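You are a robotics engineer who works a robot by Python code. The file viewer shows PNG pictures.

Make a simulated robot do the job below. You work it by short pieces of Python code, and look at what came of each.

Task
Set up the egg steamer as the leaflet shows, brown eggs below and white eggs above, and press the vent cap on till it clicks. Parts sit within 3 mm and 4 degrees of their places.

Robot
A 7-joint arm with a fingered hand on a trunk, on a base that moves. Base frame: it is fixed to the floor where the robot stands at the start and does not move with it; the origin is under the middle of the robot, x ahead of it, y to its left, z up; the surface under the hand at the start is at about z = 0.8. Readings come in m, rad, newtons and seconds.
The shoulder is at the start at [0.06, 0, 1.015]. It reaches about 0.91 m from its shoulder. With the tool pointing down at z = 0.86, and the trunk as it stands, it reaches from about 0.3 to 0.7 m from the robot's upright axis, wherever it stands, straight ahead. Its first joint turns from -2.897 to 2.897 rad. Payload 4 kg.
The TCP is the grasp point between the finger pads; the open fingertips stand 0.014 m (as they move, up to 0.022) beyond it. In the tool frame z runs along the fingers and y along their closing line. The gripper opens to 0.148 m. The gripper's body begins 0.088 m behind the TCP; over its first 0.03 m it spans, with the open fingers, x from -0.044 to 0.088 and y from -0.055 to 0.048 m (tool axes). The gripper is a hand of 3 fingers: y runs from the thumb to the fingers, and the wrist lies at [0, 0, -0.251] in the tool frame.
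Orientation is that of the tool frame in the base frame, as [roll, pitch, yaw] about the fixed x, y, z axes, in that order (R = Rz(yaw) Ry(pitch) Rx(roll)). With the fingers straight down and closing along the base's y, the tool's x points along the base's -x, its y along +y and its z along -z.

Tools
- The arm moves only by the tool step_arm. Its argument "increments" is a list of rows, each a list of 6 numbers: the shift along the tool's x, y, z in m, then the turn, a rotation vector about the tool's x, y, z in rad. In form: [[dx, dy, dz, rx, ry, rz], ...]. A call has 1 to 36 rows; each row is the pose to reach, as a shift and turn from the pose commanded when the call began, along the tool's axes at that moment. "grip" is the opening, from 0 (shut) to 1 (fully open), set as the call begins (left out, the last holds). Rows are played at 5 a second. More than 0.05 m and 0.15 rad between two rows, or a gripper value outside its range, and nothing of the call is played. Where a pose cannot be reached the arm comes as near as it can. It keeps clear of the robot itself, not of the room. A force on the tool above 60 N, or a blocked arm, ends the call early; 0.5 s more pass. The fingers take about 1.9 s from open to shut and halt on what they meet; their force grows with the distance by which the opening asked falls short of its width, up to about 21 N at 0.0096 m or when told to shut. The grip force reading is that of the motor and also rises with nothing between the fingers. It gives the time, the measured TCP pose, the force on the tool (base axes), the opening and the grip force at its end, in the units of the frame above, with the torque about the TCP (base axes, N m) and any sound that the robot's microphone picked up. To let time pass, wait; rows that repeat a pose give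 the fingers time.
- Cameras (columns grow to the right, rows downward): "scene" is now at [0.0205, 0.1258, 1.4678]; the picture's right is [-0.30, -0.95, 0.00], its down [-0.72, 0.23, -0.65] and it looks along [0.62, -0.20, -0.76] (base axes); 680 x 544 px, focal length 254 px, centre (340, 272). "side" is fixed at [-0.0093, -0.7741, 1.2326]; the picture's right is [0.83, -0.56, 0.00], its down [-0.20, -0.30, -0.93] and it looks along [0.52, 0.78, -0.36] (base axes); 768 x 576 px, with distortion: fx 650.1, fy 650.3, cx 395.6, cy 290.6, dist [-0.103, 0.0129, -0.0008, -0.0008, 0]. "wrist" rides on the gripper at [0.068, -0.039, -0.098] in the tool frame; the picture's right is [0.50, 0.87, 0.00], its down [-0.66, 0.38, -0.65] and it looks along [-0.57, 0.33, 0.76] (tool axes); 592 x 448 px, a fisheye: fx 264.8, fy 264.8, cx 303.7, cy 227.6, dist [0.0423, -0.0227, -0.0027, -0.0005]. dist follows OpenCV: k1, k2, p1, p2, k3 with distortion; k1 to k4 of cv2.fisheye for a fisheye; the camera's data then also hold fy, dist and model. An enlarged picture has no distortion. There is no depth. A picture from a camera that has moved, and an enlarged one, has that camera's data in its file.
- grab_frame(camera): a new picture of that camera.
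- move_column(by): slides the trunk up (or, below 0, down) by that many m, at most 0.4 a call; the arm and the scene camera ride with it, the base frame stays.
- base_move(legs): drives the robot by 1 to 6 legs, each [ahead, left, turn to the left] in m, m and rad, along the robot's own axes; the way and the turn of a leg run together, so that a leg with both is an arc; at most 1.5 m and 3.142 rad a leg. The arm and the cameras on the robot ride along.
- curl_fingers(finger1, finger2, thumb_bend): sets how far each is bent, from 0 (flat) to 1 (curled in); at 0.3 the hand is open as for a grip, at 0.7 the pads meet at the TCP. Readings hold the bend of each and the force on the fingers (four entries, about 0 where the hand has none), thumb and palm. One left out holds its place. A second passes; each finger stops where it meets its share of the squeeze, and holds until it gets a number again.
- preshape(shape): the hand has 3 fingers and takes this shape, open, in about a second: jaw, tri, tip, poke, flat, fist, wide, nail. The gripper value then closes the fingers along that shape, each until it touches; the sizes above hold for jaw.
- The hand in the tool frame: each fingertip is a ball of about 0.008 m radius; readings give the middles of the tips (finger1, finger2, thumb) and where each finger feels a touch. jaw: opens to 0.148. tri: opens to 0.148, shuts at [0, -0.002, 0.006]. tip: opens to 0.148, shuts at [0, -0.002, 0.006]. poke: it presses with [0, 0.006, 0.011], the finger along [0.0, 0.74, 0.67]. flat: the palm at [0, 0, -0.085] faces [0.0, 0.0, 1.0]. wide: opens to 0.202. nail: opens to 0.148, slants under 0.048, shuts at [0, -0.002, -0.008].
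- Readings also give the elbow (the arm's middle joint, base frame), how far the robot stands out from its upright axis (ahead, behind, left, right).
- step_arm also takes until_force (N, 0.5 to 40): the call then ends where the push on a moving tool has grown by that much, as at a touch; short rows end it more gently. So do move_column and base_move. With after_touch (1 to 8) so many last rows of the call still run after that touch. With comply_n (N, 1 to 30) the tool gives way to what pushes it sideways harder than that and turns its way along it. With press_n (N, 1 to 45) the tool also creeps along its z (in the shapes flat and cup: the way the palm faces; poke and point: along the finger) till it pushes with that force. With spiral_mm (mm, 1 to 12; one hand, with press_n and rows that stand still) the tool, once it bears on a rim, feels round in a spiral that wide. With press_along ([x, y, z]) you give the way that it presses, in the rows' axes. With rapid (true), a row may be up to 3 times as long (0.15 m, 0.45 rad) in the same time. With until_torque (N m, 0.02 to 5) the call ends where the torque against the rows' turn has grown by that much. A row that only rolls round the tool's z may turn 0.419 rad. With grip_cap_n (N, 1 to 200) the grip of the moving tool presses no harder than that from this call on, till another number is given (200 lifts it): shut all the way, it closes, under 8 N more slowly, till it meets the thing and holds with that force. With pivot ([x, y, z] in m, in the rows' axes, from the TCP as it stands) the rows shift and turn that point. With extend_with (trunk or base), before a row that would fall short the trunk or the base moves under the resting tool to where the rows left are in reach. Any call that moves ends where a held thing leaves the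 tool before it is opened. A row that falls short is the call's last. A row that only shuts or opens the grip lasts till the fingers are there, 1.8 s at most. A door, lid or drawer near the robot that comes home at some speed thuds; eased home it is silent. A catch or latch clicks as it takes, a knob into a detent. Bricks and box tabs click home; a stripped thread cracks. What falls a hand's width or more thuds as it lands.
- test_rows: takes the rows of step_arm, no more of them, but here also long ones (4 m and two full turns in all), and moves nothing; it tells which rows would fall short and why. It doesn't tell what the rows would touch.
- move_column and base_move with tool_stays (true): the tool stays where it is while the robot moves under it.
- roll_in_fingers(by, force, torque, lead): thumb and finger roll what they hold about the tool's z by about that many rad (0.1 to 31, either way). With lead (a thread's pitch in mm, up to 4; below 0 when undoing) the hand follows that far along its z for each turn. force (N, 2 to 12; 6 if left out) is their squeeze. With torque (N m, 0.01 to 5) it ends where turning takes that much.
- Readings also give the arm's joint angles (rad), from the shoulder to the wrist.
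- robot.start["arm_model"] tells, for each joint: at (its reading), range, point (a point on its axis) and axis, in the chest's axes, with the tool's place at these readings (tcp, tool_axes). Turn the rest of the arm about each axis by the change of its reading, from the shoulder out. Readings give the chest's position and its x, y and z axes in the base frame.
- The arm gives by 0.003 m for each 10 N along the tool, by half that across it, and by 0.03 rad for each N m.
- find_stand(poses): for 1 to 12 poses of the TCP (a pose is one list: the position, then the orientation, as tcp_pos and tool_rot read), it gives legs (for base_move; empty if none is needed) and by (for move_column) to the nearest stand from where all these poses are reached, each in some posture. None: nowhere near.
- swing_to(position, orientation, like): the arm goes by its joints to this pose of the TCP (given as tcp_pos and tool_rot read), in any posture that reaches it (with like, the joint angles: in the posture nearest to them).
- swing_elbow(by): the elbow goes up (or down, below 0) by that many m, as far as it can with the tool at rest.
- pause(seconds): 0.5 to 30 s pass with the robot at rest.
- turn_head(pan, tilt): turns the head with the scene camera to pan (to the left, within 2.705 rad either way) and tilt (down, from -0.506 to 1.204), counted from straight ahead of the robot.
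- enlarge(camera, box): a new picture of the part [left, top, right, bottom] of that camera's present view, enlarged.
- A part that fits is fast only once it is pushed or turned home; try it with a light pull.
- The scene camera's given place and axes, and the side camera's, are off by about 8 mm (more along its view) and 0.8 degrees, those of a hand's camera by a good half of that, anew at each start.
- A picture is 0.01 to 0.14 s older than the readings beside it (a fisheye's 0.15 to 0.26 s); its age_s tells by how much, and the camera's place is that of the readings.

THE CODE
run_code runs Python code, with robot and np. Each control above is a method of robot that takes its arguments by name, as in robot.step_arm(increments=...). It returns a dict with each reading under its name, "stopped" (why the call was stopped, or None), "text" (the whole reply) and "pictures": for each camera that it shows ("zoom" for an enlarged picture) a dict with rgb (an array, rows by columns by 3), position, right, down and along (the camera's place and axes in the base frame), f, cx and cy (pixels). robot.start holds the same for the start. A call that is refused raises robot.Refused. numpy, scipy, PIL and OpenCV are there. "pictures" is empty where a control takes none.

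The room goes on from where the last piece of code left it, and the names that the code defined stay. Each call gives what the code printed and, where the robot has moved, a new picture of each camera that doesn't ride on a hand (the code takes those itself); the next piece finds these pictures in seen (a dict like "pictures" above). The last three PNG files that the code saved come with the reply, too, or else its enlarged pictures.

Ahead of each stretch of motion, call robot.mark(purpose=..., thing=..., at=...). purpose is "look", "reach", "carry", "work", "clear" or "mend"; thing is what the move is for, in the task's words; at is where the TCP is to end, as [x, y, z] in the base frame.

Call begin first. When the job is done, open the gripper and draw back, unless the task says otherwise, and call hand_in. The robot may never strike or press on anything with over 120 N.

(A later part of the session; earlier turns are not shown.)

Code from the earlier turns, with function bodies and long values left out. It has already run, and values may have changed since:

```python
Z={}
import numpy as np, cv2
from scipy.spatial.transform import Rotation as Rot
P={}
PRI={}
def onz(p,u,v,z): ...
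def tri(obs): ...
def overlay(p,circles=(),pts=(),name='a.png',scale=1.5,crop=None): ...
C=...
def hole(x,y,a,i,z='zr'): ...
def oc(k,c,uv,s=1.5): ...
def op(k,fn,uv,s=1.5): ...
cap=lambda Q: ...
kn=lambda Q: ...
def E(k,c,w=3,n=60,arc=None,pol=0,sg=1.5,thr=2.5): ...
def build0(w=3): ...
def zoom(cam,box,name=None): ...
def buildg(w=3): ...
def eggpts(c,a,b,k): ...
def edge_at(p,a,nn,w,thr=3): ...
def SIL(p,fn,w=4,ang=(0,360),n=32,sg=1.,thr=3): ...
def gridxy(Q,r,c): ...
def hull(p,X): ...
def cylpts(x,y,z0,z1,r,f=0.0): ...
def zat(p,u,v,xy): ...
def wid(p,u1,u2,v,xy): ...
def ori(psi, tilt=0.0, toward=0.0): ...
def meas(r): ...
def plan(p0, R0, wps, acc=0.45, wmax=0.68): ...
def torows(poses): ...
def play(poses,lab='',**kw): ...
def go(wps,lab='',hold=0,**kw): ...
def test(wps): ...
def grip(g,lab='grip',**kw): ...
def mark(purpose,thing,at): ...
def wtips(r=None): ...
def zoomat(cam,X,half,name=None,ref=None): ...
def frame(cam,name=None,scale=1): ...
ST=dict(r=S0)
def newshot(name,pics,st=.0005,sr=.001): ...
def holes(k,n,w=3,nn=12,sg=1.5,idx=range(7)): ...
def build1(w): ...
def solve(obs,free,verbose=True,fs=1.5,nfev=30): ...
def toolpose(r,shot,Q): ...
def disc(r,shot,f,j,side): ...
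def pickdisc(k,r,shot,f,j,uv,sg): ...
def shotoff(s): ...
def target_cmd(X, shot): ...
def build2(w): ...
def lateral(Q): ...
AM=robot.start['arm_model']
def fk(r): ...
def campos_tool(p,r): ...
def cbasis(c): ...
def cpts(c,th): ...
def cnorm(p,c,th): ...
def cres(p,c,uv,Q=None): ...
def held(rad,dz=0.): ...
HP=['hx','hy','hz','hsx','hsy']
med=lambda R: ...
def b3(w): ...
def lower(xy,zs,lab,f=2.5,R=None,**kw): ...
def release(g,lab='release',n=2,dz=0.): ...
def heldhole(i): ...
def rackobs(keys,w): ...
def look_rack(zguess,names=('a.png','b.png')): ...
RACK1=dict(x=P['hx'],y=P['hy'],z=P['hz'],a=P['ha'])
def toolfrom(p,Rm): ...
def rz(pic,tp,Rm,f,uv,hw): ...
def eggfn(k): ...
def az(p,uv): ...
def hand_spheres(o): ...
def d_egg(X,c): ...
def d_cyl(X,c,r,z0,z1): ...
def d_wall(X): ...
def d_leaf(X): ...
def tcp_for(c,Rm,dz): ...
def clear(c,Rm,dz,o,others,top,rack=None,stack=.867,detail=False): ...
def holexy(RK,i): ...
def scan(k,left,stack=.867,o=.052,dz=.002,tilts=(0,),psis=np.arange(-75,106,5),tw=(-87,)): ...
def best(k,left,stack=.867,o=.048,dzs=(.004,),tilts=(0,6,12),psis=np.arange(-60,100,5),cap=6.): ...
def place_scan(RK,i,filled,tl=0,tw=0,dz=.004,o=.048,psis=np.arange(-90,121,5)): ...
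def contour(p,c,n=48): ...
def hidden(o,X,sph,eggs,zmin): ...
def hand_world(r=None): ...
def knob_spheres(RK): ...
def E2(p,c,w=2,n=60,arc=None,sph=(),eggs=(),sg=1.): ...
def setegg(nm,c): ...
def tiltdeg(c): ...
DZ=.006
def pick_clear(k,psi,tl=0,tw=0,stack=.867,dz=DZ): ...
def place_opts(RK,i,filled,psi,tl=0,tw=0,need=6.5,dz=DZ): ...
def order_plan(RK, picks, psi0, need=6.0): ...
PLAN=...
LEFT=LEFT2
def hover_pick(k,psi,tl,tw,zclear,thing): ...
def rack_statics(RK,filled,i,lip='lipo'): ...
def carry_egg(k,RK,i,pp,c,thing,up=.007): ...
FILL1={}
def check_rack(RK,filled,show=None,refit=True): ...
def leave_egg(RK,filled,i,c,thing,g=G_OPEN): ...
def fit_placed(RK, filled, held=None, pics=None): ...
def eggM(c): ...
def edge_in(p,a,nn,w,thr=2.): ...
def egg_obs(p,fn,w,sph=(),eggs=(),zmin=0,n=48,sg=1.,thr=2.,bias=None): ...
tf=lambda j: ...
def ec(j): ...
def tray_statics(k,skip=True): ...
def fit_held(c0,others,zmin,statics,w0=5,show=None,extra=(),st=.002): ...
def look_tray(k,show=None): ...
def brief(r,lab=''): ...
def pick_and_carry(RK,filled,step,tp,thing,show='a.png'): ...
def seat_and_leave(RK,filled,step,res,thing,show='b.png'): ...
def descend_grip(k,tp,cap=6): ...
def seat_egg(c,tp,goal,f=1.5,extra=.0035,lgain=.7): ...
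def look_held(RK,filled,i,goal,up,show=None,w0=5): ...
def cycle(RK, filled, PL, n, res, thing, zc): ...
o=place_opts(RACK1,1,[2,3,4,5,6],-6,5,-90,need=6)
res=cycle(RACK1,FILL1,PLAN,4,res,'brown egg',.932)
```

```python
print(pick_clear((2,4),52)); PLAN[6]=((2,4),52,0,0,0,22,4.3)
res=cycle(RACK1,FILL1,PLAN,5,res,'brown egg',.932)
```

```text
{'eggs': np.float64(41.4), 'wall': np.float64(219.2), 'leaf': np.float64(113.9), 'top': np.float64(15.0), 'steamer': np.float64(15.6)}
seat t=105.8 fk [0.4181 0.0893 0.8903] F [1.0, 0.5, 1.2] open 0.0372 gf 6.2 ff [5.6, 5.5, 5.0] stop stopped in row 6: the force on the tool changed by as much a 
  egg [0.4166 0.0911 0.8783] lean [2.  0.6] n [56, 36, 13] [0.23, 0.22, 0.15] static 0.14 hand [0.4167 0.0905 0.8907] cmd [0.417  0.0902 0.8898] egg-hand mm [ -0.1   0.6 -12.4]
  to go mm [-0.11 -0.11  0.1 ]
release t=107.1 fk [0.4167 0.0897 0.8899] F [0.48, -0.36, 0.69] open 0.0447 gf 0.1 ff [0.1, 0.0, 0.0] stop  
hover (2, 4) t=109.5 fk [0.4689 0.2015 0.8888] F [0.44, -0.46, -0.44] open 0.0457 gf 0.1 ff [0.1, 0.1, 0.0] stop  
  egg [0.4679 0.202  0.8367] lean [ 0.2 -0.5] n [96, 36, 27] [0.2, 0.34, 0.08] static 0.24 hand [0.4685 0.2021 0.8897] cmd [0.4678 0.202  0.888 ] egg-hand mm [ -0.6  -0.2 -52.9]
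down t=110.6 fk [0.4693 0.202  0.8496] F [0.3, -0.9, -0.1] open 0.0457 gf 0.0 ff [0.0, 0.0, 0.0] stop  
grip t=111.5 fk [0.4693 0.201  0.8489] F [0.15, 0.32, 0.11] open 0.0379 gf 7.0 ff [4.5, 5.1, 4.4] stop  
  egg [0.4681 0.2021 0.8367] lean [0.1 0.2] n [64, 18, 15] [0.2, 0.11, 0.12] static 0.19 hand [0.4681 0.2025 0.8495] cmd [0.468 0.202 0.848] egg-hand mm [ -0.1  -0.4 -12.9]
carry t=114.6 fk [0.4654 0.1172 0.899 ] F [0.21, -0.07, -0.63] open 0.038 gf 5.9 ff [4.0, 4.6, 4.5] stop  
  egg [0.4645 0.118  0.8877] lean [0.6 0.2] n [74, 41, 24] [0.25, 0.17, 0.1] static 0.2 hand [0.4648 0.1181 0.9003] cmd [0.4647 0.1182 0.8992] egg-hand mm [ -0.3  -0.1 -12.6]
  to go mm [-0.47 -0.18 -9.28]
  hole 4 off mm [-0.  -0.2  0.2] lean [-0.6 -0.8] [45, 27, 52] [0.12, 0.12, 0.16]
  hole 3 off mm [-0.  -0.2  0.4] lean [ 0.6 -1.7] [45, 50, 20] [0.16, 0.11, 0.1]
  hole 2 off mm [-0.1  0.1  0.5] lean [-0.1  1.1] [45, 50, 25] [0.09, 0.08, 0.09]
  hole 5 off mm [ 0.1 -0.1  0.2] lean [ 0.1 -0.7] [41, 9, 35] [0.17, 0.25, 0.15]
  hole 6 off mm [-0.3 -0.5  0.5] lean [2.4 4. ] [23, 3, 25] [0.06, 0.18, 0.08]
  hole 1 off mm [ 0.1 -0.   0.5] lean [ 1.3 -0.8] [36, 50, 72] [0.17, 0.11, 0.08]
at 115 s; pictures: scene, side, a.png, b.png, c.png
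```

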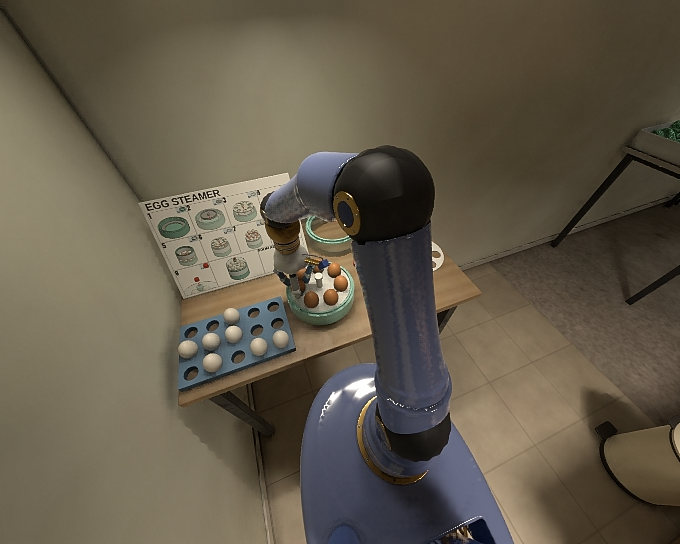

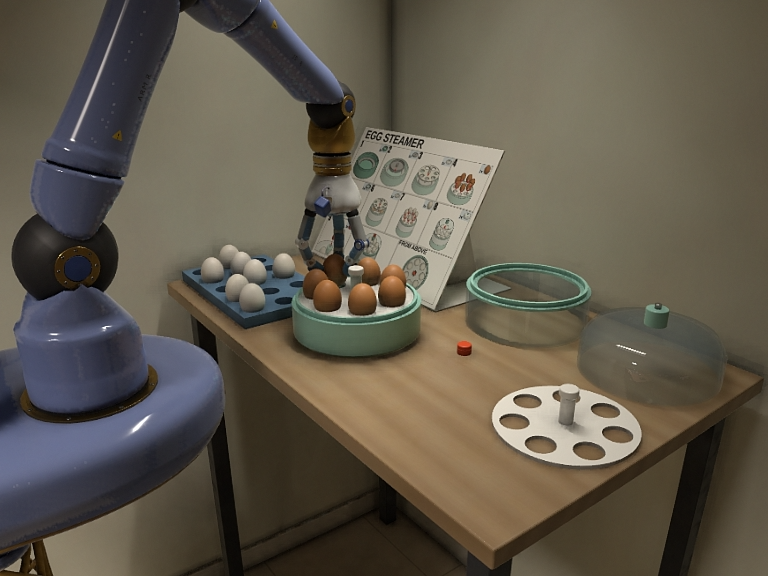

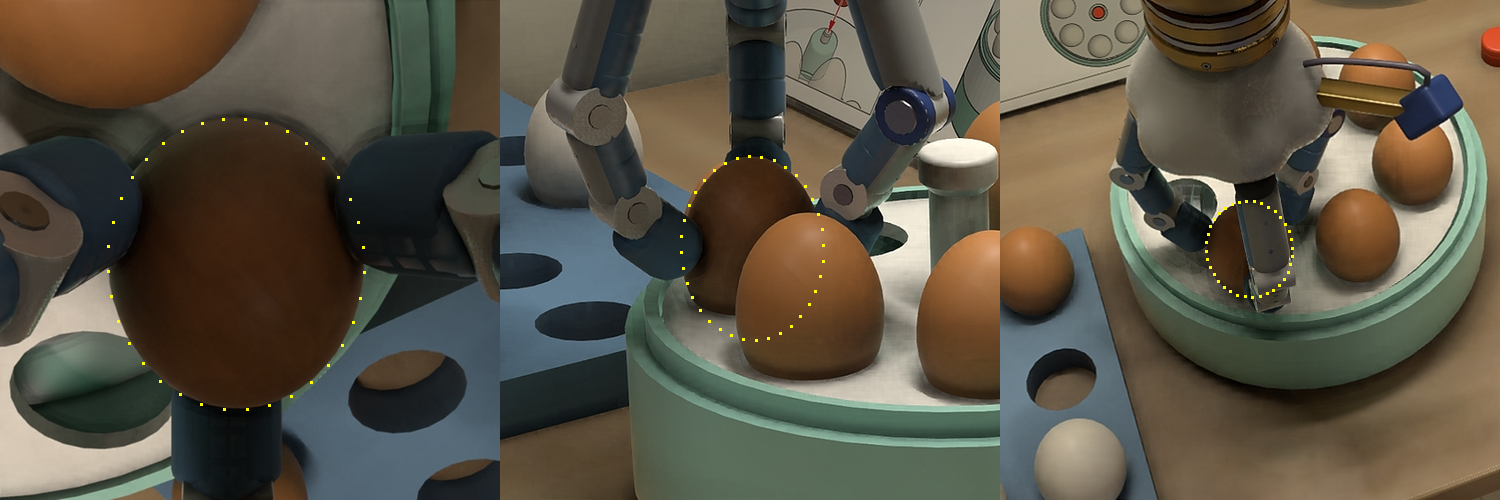

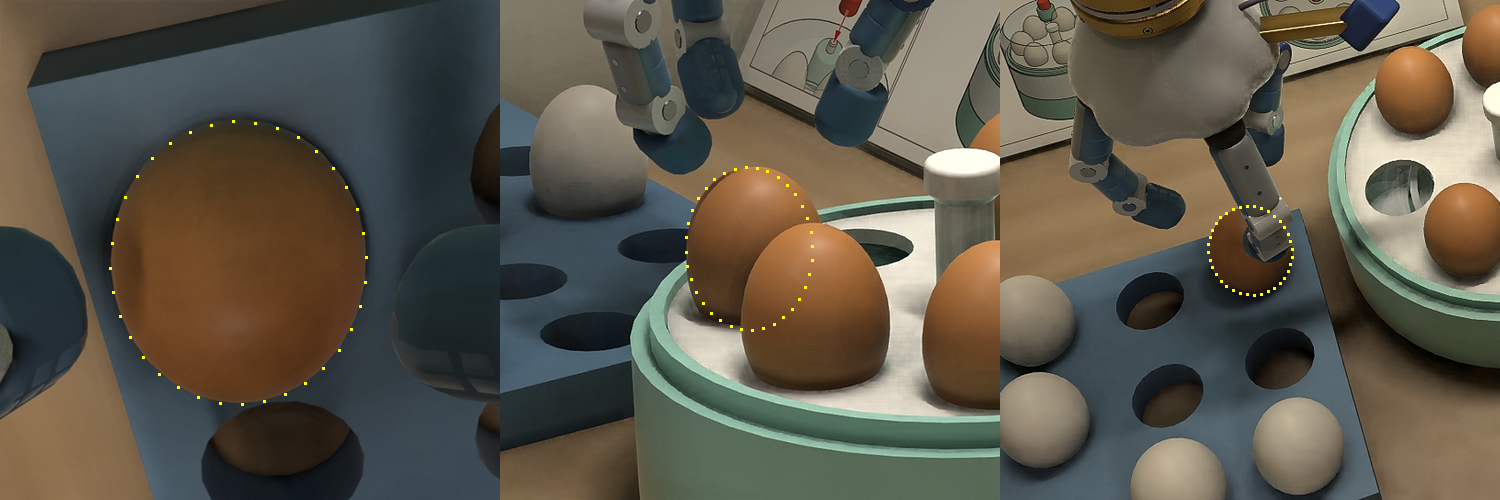

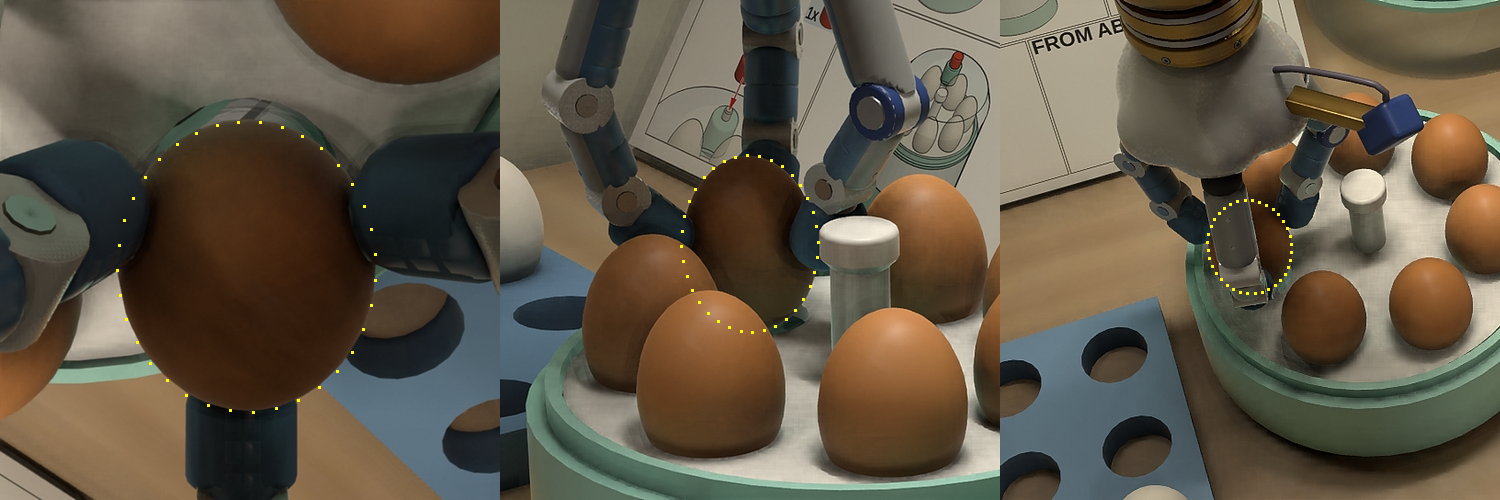

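```python
ok=seat_and_leave(RACK1,FILL1,PLAN[6],res,'brown egg',show='a.png')
if ok:
    p0=ST['p'].copy(); r=go([(p0+[0,0,.05],ST['R'],.1,0)],'up')
    Z['wl']=frame('wrist','b.png',1.5)
for z in(.15,.25,.35): print(z,[np.round(onz(Z['w_top'],u,v,z)[:2],3) for u,v in[(343,150),(320,205),(280,250),(255,300),(215,300)]])
Z['s_leg']=zoom('side',[380,430,574,576],'c.png')
def pose6(p,Rm): return [float(x) for x in np.r_[p,Rot.from_matrix(Rm).as_euler('xyz')]]
print(robot.find_stand(poses=[pose6([.749,-.289,.89],ori(0)),pose6([.725,-.063,.865],ori(0)),pose6([.398,.372,.848],ori(30)),pose6([.461,.318,.848],ori(30))])['text'])
```

```text
seat t=116.2 fk [0.4648 0.1166 0.8901] F [-0.3, 1.2, 0.5] open 0.038 gf 6.1 ff [4.5, 5.0, 4.2] stop stopped in row 5: the force on the tool changed by as much a 
  egg [0.4642 0.1178 0.8782] lean [1.  0.5] n [59, 34, 20] [0.28, 0.18, 0.3] static 0.12 hand [0.4645 0.118  0.891 ] cmd [0.4645 0.118  0.8896] egg-hand mm [ -0.3  -0.2 -12.8]
  to go mm [-0.12 -0.03  0.21]
release t=117.5 fk [0.4648 0.1165 0.8901] F [-0.08, 0.41, 0.2] open 0.0453 gf 0.1 ff [0.0, 0.0, 0.0] stop  
up t=118.7 fk [0.4661 0.1174 0.94  ] F [0.8, 0.0, 1.1] open 0.0453 gf 0.1 ff [0.0, 0.0, 0.1] stop  
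0.15 [array([-0.019,  0.255]), array([0.031, 0.268]), array([0.091, 0.253]), array([0.149, 0.26 ]), array([0.181, 0.205])]
0.25 [array([0.017, 0.233]), array([0.062, 0.245]), array([0.117, 0.23 ]), array([0.169, 0.237]), array([0.198, 0.188])]
0.35 [array([0.053, 0.21 ]), array([0.093, 0.221]), array([0.142, 0.208]), array([0.189, 0.214]), array([0.215, 0.17 ])]
legs: [[0.3, -0.075, 0.0]]
by: -0.1
at 119 s; pictures: scene, side, a.png, b.png, c.png
```

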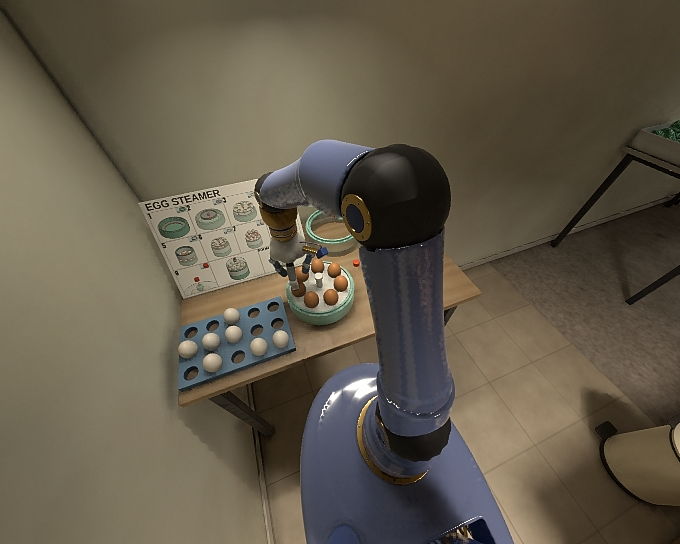

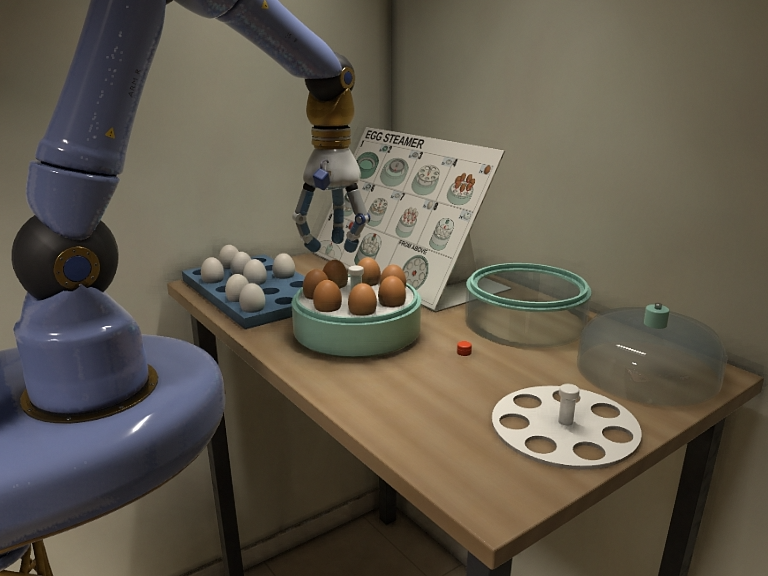

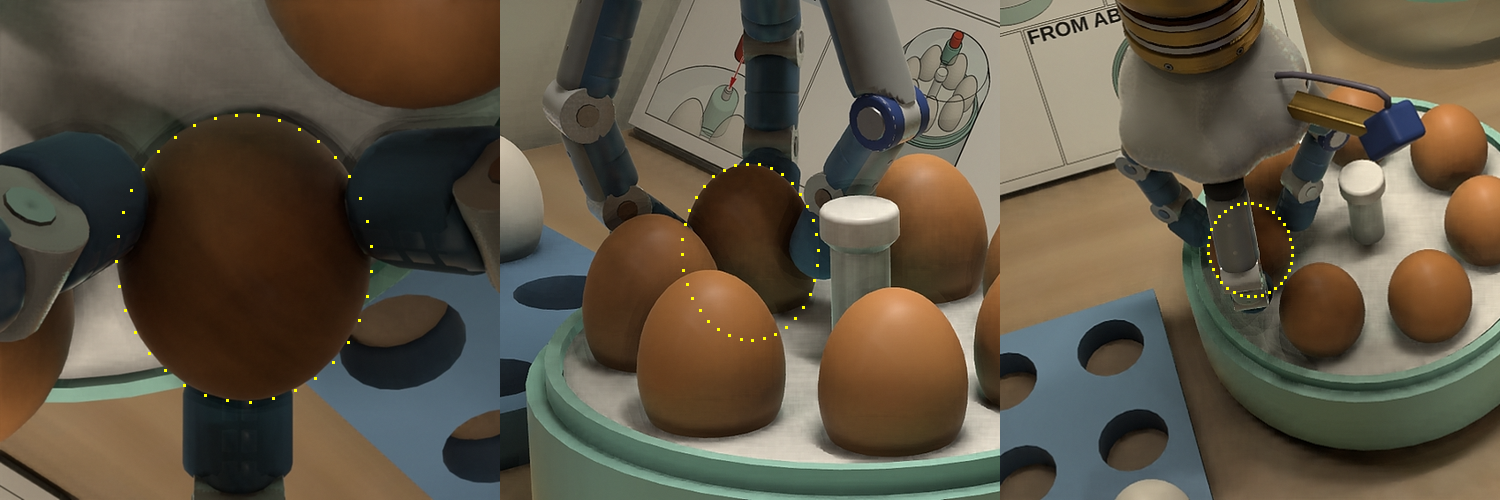

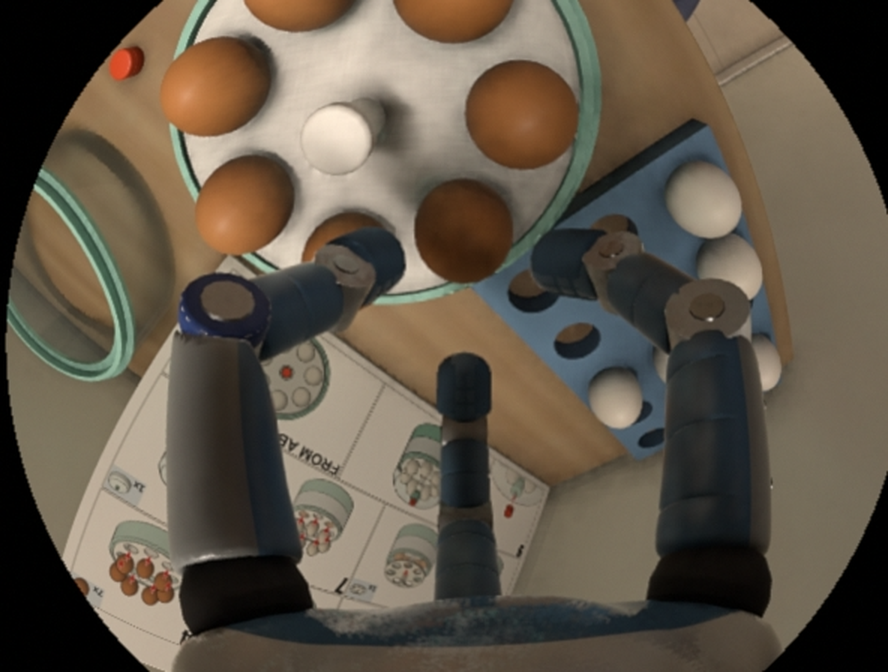

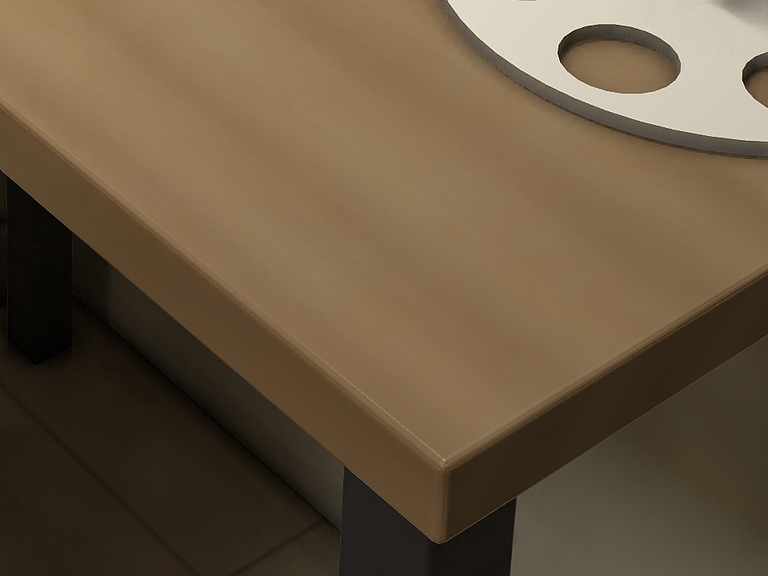

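```python
def reach(p,Rm):
    x=robot.test_rows(increments=torows([(np.array(p),Rm)])); return x['text'].split('\n')[0][:150]
for z in(.89,.79,.76):
    for d in(.60,.62,.63,.64,.65,.66):
        print(z,d,reach([.06+d*np.cos(-.19),d*np.sin(-.19),z],ori(0)))
for j in range(7): FILL1[j]=np.array(FILL1[j])
sh=newshot('wl',[Z['wl']],st=.003); sph=np.r_[hand_world(),knob_spheres(RACK1)]; al=[v[:3] for v in FILL1.values()]
PRI['wl_2']=(.003,.005)
for w_ in(5,3,2): R=solve(rack_statics(RACK1,FILL1,None)(Z['wl'],w_,sph,al),sh,w_==2,fs=.7)
fit_placed(RACK1,FILL1)
```

```text
0.89 0.6 every row is in reach
0.89 0.62 every row is in reach
0.89 0.63 every row is in reach
0.89 0.64 every row is in reach
0.89 0.65 every row is in reach
0.89 0.66 would fall short: row 1 (row 1: the arm is stretched; short by 0.01 m and 0.017 rad; the last pose is in reach with the trunk moved by 0.05 m; with ex
0.79 0.6 every row is in reach
0.79 0.62 every row is in reach
0.79 0.63 every row is in reach
0.79 0.64 every row is in reach
0.79 0.65 every row is in reach
0.79 0.66 every row is in reach
0.76 0.6 every row is in reach
0.76 0.62 every row is in reach
0.76 0.63 every row is in reach
0.76 0.64 every row is in reach
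0.76 0.65 every row is in reach
0.76 0.66 every row is in reach
wl_0=-0.0002(0.2)  wl_1=0.0016(0.2)  wl_2=-0.0016(0.1)  wl_3=-0.0000(0.9)  wl_4=0.0002(0.9)  wl_5=-0.0001(0.6)
  hole 4 off mm [ 0.  -0.4  0.2] lean [-0.5 -0.5] [45, 48, 56] [0.15, 0.23, 0.1]
  hole 3 off mm [ 0.  -0.3  0.5] lean [ 0.4 -2.1] [45, 50, 23] [0.18, 0.19, 0.14]
  hole 2 off mm [-0.1 -0.   0.5] lean [-0.1  0.8] [45, 50, 29] [0.1, 0.13, 0.08]
  hole 5 off mm [ 0.1 -0.3  0. ] lean [0.3 0.6] [41, 21, 53] [0.18, 0.3, 0.12]
  hole 6 off mm [-0.  -0.1  0.5] lean [0.8 0.7] [26, 17, 12] [0.07, 0.16, 0.09]
  hole 1 off mm [ 0.1 -0.1  0.5] lean [ 1.3 -1.2] [36, 50, 72] [0.16, 0.21, 0.09]
  hole 0 off mm [ 0.1 -0.2  0.4] lean [-0.7 -0.5] [32, 34, 67] [0.19, 0.37, 0.14]
at 119 s; pictures: scene, side, 486_zoom.png, 488_zoom.png, 490_zoom.png
```

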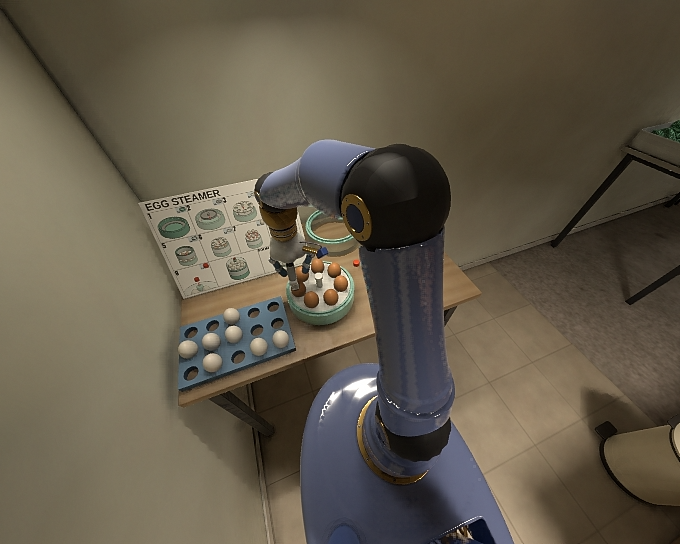

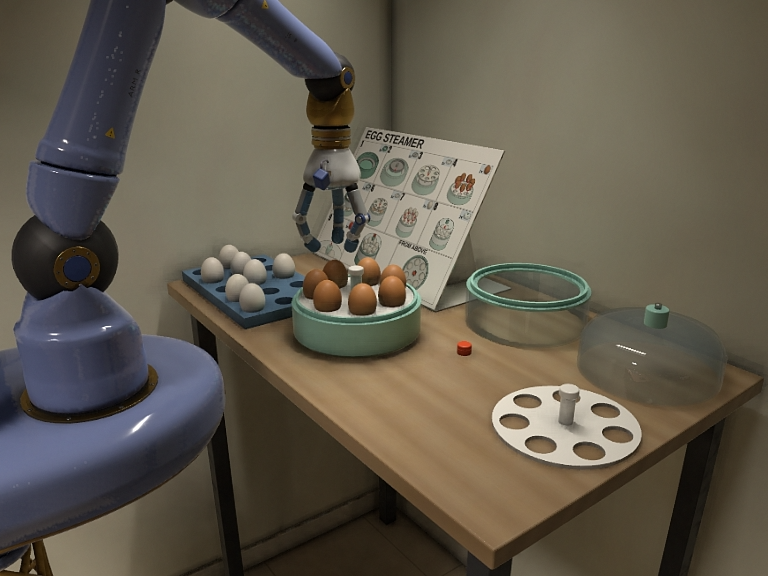

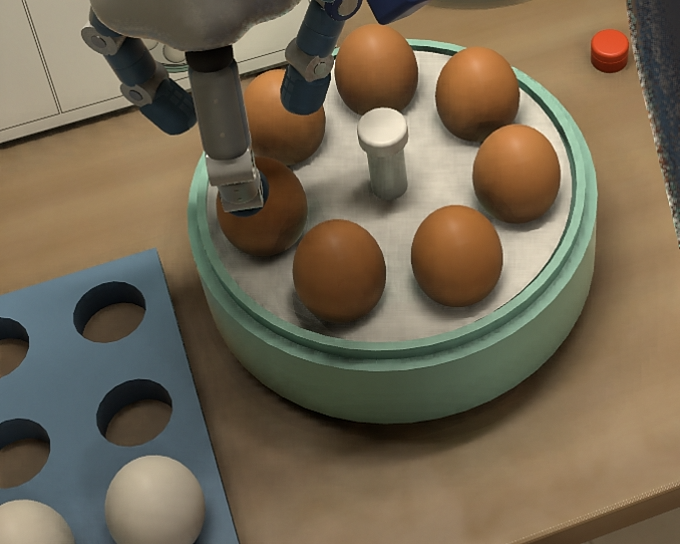

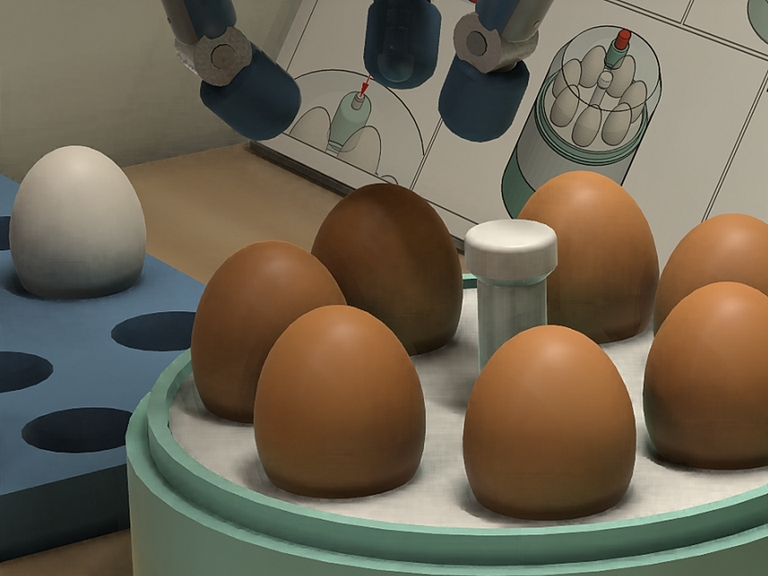

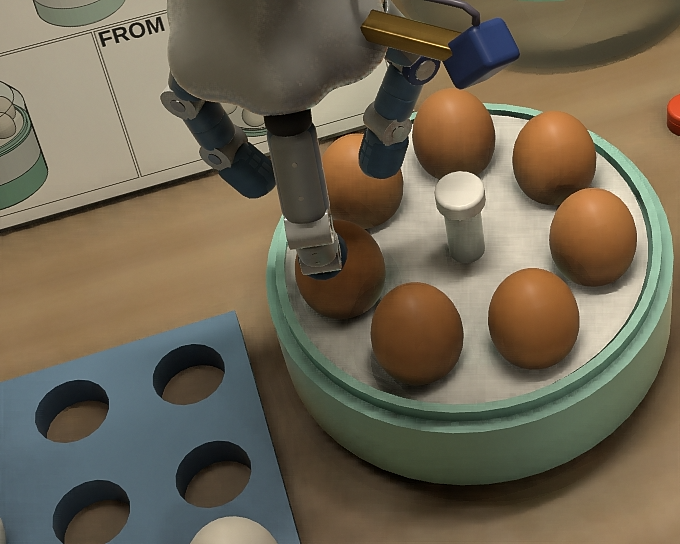

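```python
G=np.array([P['gx'],P['gy']])
mark('reach','ring',[*G,.872])
r=robot.move_column(by=.11); print(r['text'])
r2=robot.base_move(legs=[[.06,-.16,0.]]); print(r2['text'])
ST['r']=r2; print(robot.test_rows(increments=[[0,0,0,0,0,0]])['text'])
```

```text
t: 120.6
tcp_pos: [0.4643, 0.1202, 1.049]
tool_rot: [-3.139, -0.005, -2.754]
wrist_force: [-0.6, 0.2, -0.2]
wrist_torque: [-0.02, 0.02, 0.0]
opening: 0.0453
grasp_force: 0.1
shape: jaw
bend: [0.58, 0.58, 0.57]
finger forces: [0.1, 0.0, 0.0, 0.0, 0.1, 0.1]
fingertips: [[0.026, 0.0148, 0.0061], [-0.0271, 0.0145, 0.0059], [0.0003, -0.0306, 0.0056]]
joint angles: [-0.091, 0.286, 0.232, 1.841, -0.077, 1.028, -1.606]
elbow: [0.1892, 0.0194, 1.4369]
trunk travel left (down, up): [-0.56, 0.03]
robot x, y, heading: [-0.0007, 0.0022, -0.001]
stands out: [0.518, 0.285, 0.318, 0.261]
chest position: [-0.0007, 0.0009, 1.1248]
chest axes: [[1.0, 0.0, 0.0], [0.0, 1.0, -0.0001], [0.0, 0.0001, 1.0]]
head pan, tilt: [-0.305, 0.864]
t: 122.3
tcp_pos: [0.5271, -0.0404, 1.0501]
tool_rot: [-3.14, -0.007, -2.75]
wrist_force: [-0.1, 0.7, -0.9]
wrist_torque: [0.01, -0.01, 0.01]
opening: 0.0453
grasp_force: 0.1
shape: jaw
bend: [0.58, 0.58, 0.57]
finger forces: [0.0, 0.0, 0.1, 0.0, 0.0, 0.0]
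fingertips: [[0.026, 0.0148, 0.0061], [-0.0271, 0.0145, 0.0059], [0.0003, -0.0306, 0.0056]]
joint angles: [-0.091, 0.286, 0.232, 1.84, -0.077, 1.03, -1.606]
elbow: [0.2531, -0.1411, 1.438]
trunk travel left (down, up): [-0.56, 0.03]
robot x, y, heading: [0.0599, -0.1597, 0.005]
stands out: [0.518, 0.342, 0.318, 0.299]
chest position: [0.0621, -0.1613, 1.125]
chest axes: [[1.0, 0.0032, -0.0001], [-0.0032, 1.0, 0.0003], [0.0001, -0.0003, 1.0]]
head pan, tilt: [-0.305, 0.864]
every row is in reach
fingertips at the last pose, as now bent (base frame): [[0.497, -0.037, 1.044], [0.546, -0.017, 1.044], [0.538, -0.069, 1.044]]
at 122 s; pictures: scene, side
```

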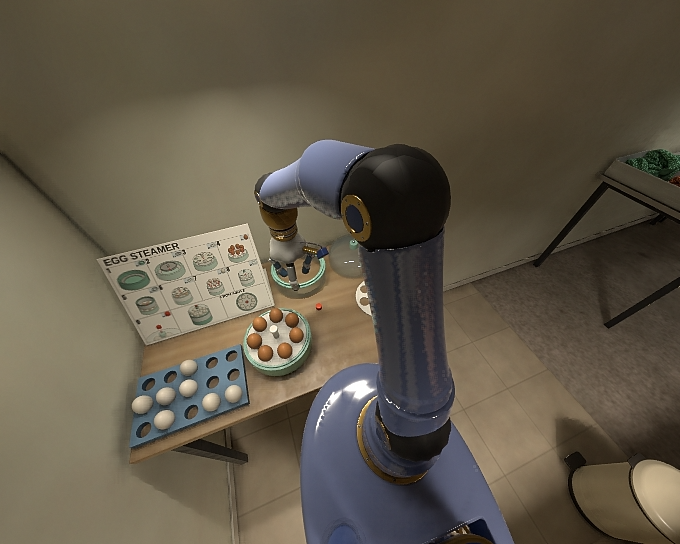

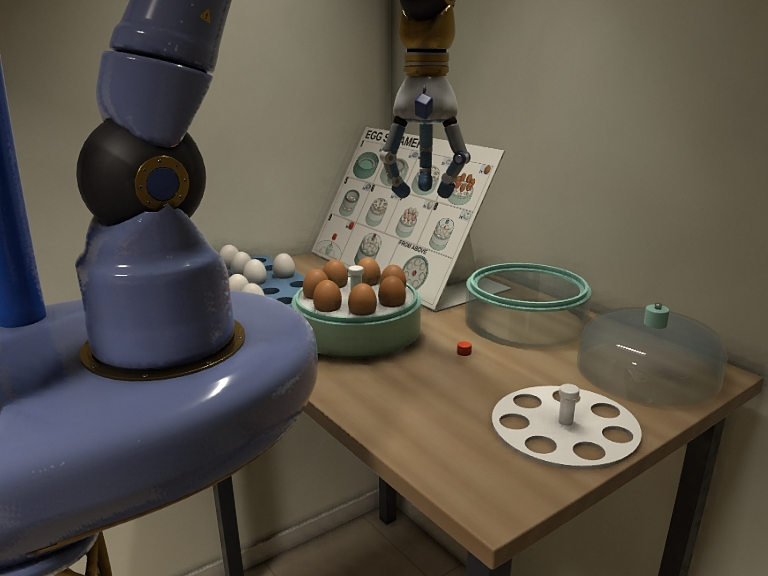

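```python
def fk(r):
    q=np.array(r['joint angles'])-AM['at']; p=np.array(AM['tcp'])
    for i in range(6,-1,-1):
        a=np.array(AM['axis'][i]); M=Rot.from_rotvec(a/np.linalg.norm(a)*q[i]).as_matrix(); c=np.array(AM['point'][i]); p=c+M@(p-c)
    return np.array(r['chest axes']).T@p+r['chest position']
KEY='fingertips at the last pose, as now bent (base frame)'
def sync(verbose=True):
    ft=np.array(ST['r']['fingertips']); rng=np.random.default_rng(0); A=[];Bv=[]
    for j in range(14):
        d=rng.normal(size=3)*.25; x=robot.test_rows(increments=[[*map(float,d),0,0,0]])
        A.append(ft+d); Bv.append(np.array(x[KEY]))
    A=np.concatenate(A);Bv=np.concatenate(Bv); Rr,_=Rot.align_vectors(Bv-Bv.mean(0),A-A.mean(0)); Rm=Rr.as_matrix(); p=Bv.mean(0)-Rm@A.mean(0)
    if verbose: print('sync',p,'was',ST['p'],'rot',np.round(Rot.from_matrix(Rm@ST['R'].T).as_rotvec()*1000,1),'res',np.abs(Bv-A@Rm.T-p).max())
    ST['p'],ST['R']=p,Rm
sync(); print(fk(ST['r']))
Z['w7']=frame('wrist','a.png',1.5); Z['h7']=zoom('scene',[225,240,390,380],'b.png'); Z['h7e']=zoom('scene',[120,330,260,450]); Z['s7']=zoom('side',[450,245,610,365]); Z['s7d']=zoom('side',[480,290,740,480])
sh=newshot('w7',[Z['w7']],st=.004,sr=.004); shh=newshot('h7',[Z['h7'],Z['h7e']],st=.004,sr=.004)
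sph=np.r_[hand_world(),knob_spheres(RACK1)]; al=[v[:3] for v in FILL1.values()]
def st7(p,w_): return [E2(p,C['lipo'],w_,sph=sph,eggs=al),E2(p,C['glo'],w_,sph=sph),E2(p,C['gsi'],w_,sph=sph,arc=[(100,260)]),E2(p,C['r2'],w_,sph=sph)]+[egg_obs(p,lambda Q,j=j:list(FILL1[j]),w_,sph,[FILL1[m][:3] for m in FILL1 if m!=j],.868,n=30) for j in FILL1]
for w_ in(4,2.5,2): R=solve(st7(Z['w7'],w_),sh,w_==2,fs=.7)
print(med(R)); print('hand by picture',toolfrom(Z['w7'],meas(ST['r'])[1]))
for w_ in(4,3,2): R=solve(st7(Z['h7'],w_)+[egg_obs(Z['h7e'],lambda Q,j=j:[*ec(j),0,0],w_,(),[ec(i) for i in LEFT if i!=j],.823,n=30) for j in LEFT],shh,w_==2,fs=.7)
print(med(R))
R=solve([E('s7','glo',3),E('s7','gli',3)],['gx','gy'],fs=.7); print(med(R),G)
```

```text
sync [ 0.5266 -0.0406  1.0499] was [0.4645 0.118  0.9396] rot [-1.5  4.3  7.5] res 0.0009705354701923241
[ 0.526  -0.0409  1.0504]
w7_0=-0.0015(0.8)  w7_1=0.0022(0.8)  w7_2=0.0008(0.5)  w7_3=0.0000(2.5)  w7_4=0.0004(2.4)  w7_5=-0.0006(1.0)
[0.23, 0.15, 0.27, 0.1, 0.15, 0.08, 0.1, 0.18, 0.13, 0.3]
hand by picture [ 0.5255 -0.0404  1.0503]
h7_0=-0.0002(1.0)  h7_1=0.0008(0.7)  h7_2=0.0000(0.6)  h7_3=-0.0010(0.9)  h7_4=0.0001(1.4)  h7_5=-0.0001(0.4)
[0.1, 0.08, 0.44, 0.13, 0.17, 0.1, 0.09, 0.19, 0.19, 0.08, 0.11, 0.03, 0.07, 0.15, 0.06, 0.06, 0.06, 0.05]
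gx=0.7250(0.1)  gy=-0.0627(0.1)
[0.08, 0.06] [ 0.725  -0.0627]
at 122 s; pictures: scene, side, a.png, b.png
```

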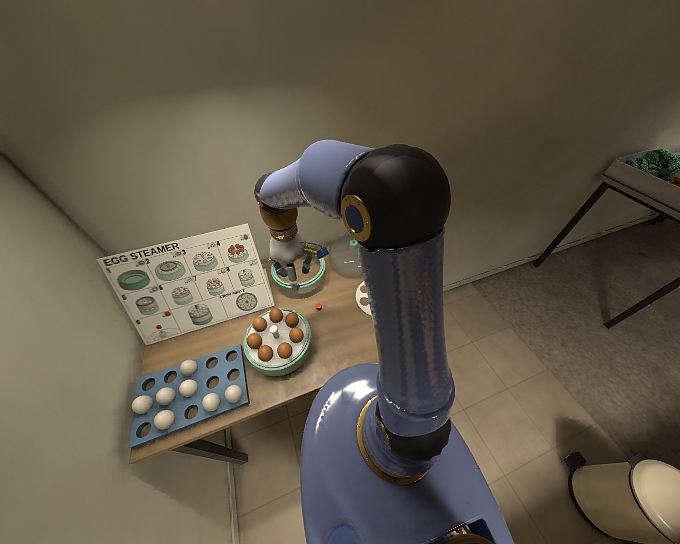

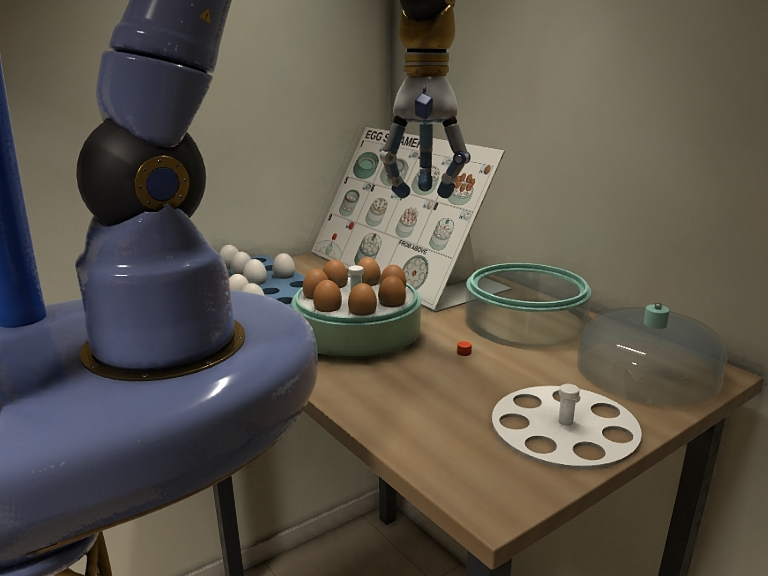

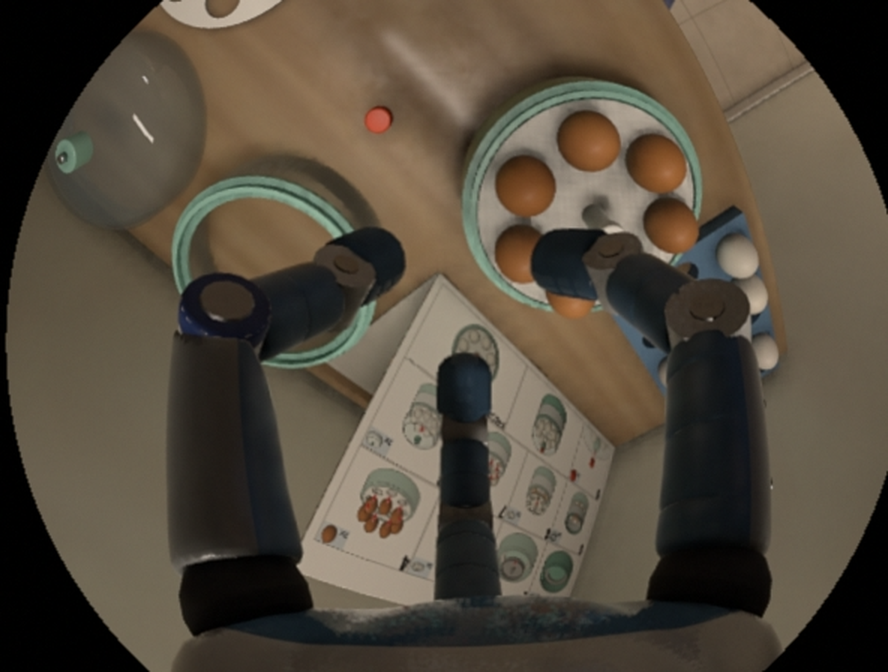

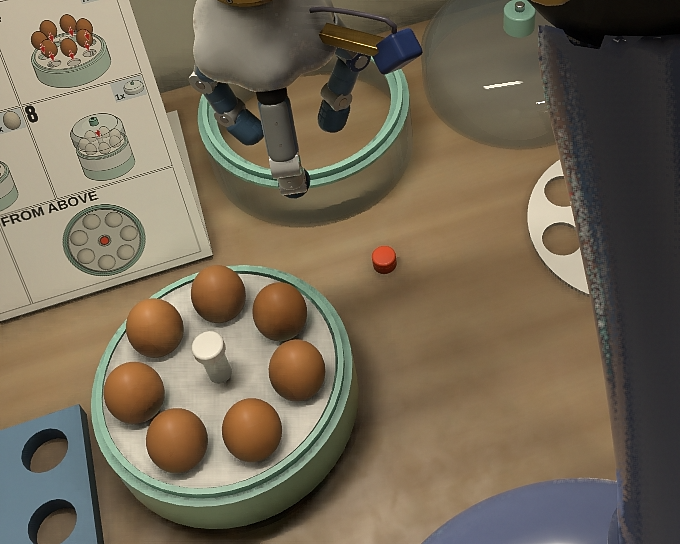

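```python
mark('reach','ring',[*G,.863])
w=[([*G,.955],ori(20.8),.22,.04),([*G,.898],ori(20.8),.1,0)]
r=go(w,'over ring',hold=2,grip=.78,grip_cap_n=200)
def look_ring(c0,free=('hx','hy'),w0=4,show=True,lower=None):
    sph=hand_world(); w=frame('wrist'); s=zoomat('side',[c0[0],c0[1],c0[2]-.03],.125); h=zoomat('scene',[c0[0],c0[1],c0[2]-.03],.15); Z.update(wl=w,sl=s,hl=h)
    sh=newshot('wl',[w],st=.002,sr=.0015); shh=newshot('hl',[h],st=.0007,sr=.0007)
    P.update(hx=c0[0],hy=c0[1],hz=c0[2],hsx=0.,hsy=0.)
    def ob(w_): return [E2(s,C['Hlo'],w_*1.3,90,sph=sph),E2(s,C['Hli'],min(w_*1.3,4),90,sph=sph),E2(s,C['Hsi'],min(w_*1.3,4),90,[(100,260)],sph=sph),E2(s,C['Hso'],min(w_*1.3,4),90,[(-80,80)],sph=sph),E2(h,C['Hlo'],min(w_,3),90,sph=sph),E2(h,C['Hli'],min(w_,3),90,sph=sph),E2(h,C['Hsi'],min(w_,3),90,[(100,260)],sph=sph)]
    ex=(lambda w_:lower(s,h,w,w_,sph)) if lower else (lambda w_:[])
    for w_ in(w0,3,2.5): R=solve(ob(w_),list(free),False,fs=.6)
    for w_ in(3,2,2): R=solve(ob(2)+[E2(w,C['Hlo'],w_,90,sph=sph,sg=.7),E2(w,C['Hli'],min(w_,2),90,sph=sph,sg=.7),E2(w,C['Hsi'],w_,90,sph=sph,sg=.7)]+ex(2),list(free)+sh+shh,False,fs=.6,nfev=10)
    tp=toolfrom(w,meas(ST['r'])[1]); c=np.array([P[k] for k in HP])
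    print('  ring',c[:3],'slope deg',np.round(np.degrees(c[3:]),2),med(R),'hand',tp,'cmd',ST['p'])
    if show:
        cs=[C[n](P) for n in('Hlo','Hli','Hsi')]; overlay(s,cs,name='a.png',scale=1.3); overlay(w,cs,name='b.png',scale=1.7); overlay(h,cs,name='c.png',scale=1.2)
    return c,tp
C['Hlo']=held('rlo');C['Hli']=held('rli');C['Hsi']=held('rsi',-.008);C['Hso']=held('rso',-.008)
c,tp=look_ring([*G,P['zg']]); print(r['fingertips'])
```

```text
over ring t=124.7 fk [ 0.727  -0.0623  0.896 ] F [0.07, -0.22, -0.1] open 0.1149 gf 0.0 ff [0.0, 0.0, 0.0] stop  
  ring [ 0.7251 -0.0626  0.8728] slope deg [0. 0.] [0.1, 0.06, 0.07, 0.11, 0.08, 0.09, 0.09, 0.14, 0.09, 0.13] hand [ 0.7245 -0.0628  0.8963] cmd [ 0.725  -0.0627  0.898 ]
[[0.0571, 0.0332, 0.0059], [-0.057, 0.0332, 0.0057], [-0.0004, -0.0664, 0.0062]]
at 125 s; pictures: scene, side, a.png, b.png, c.png
```

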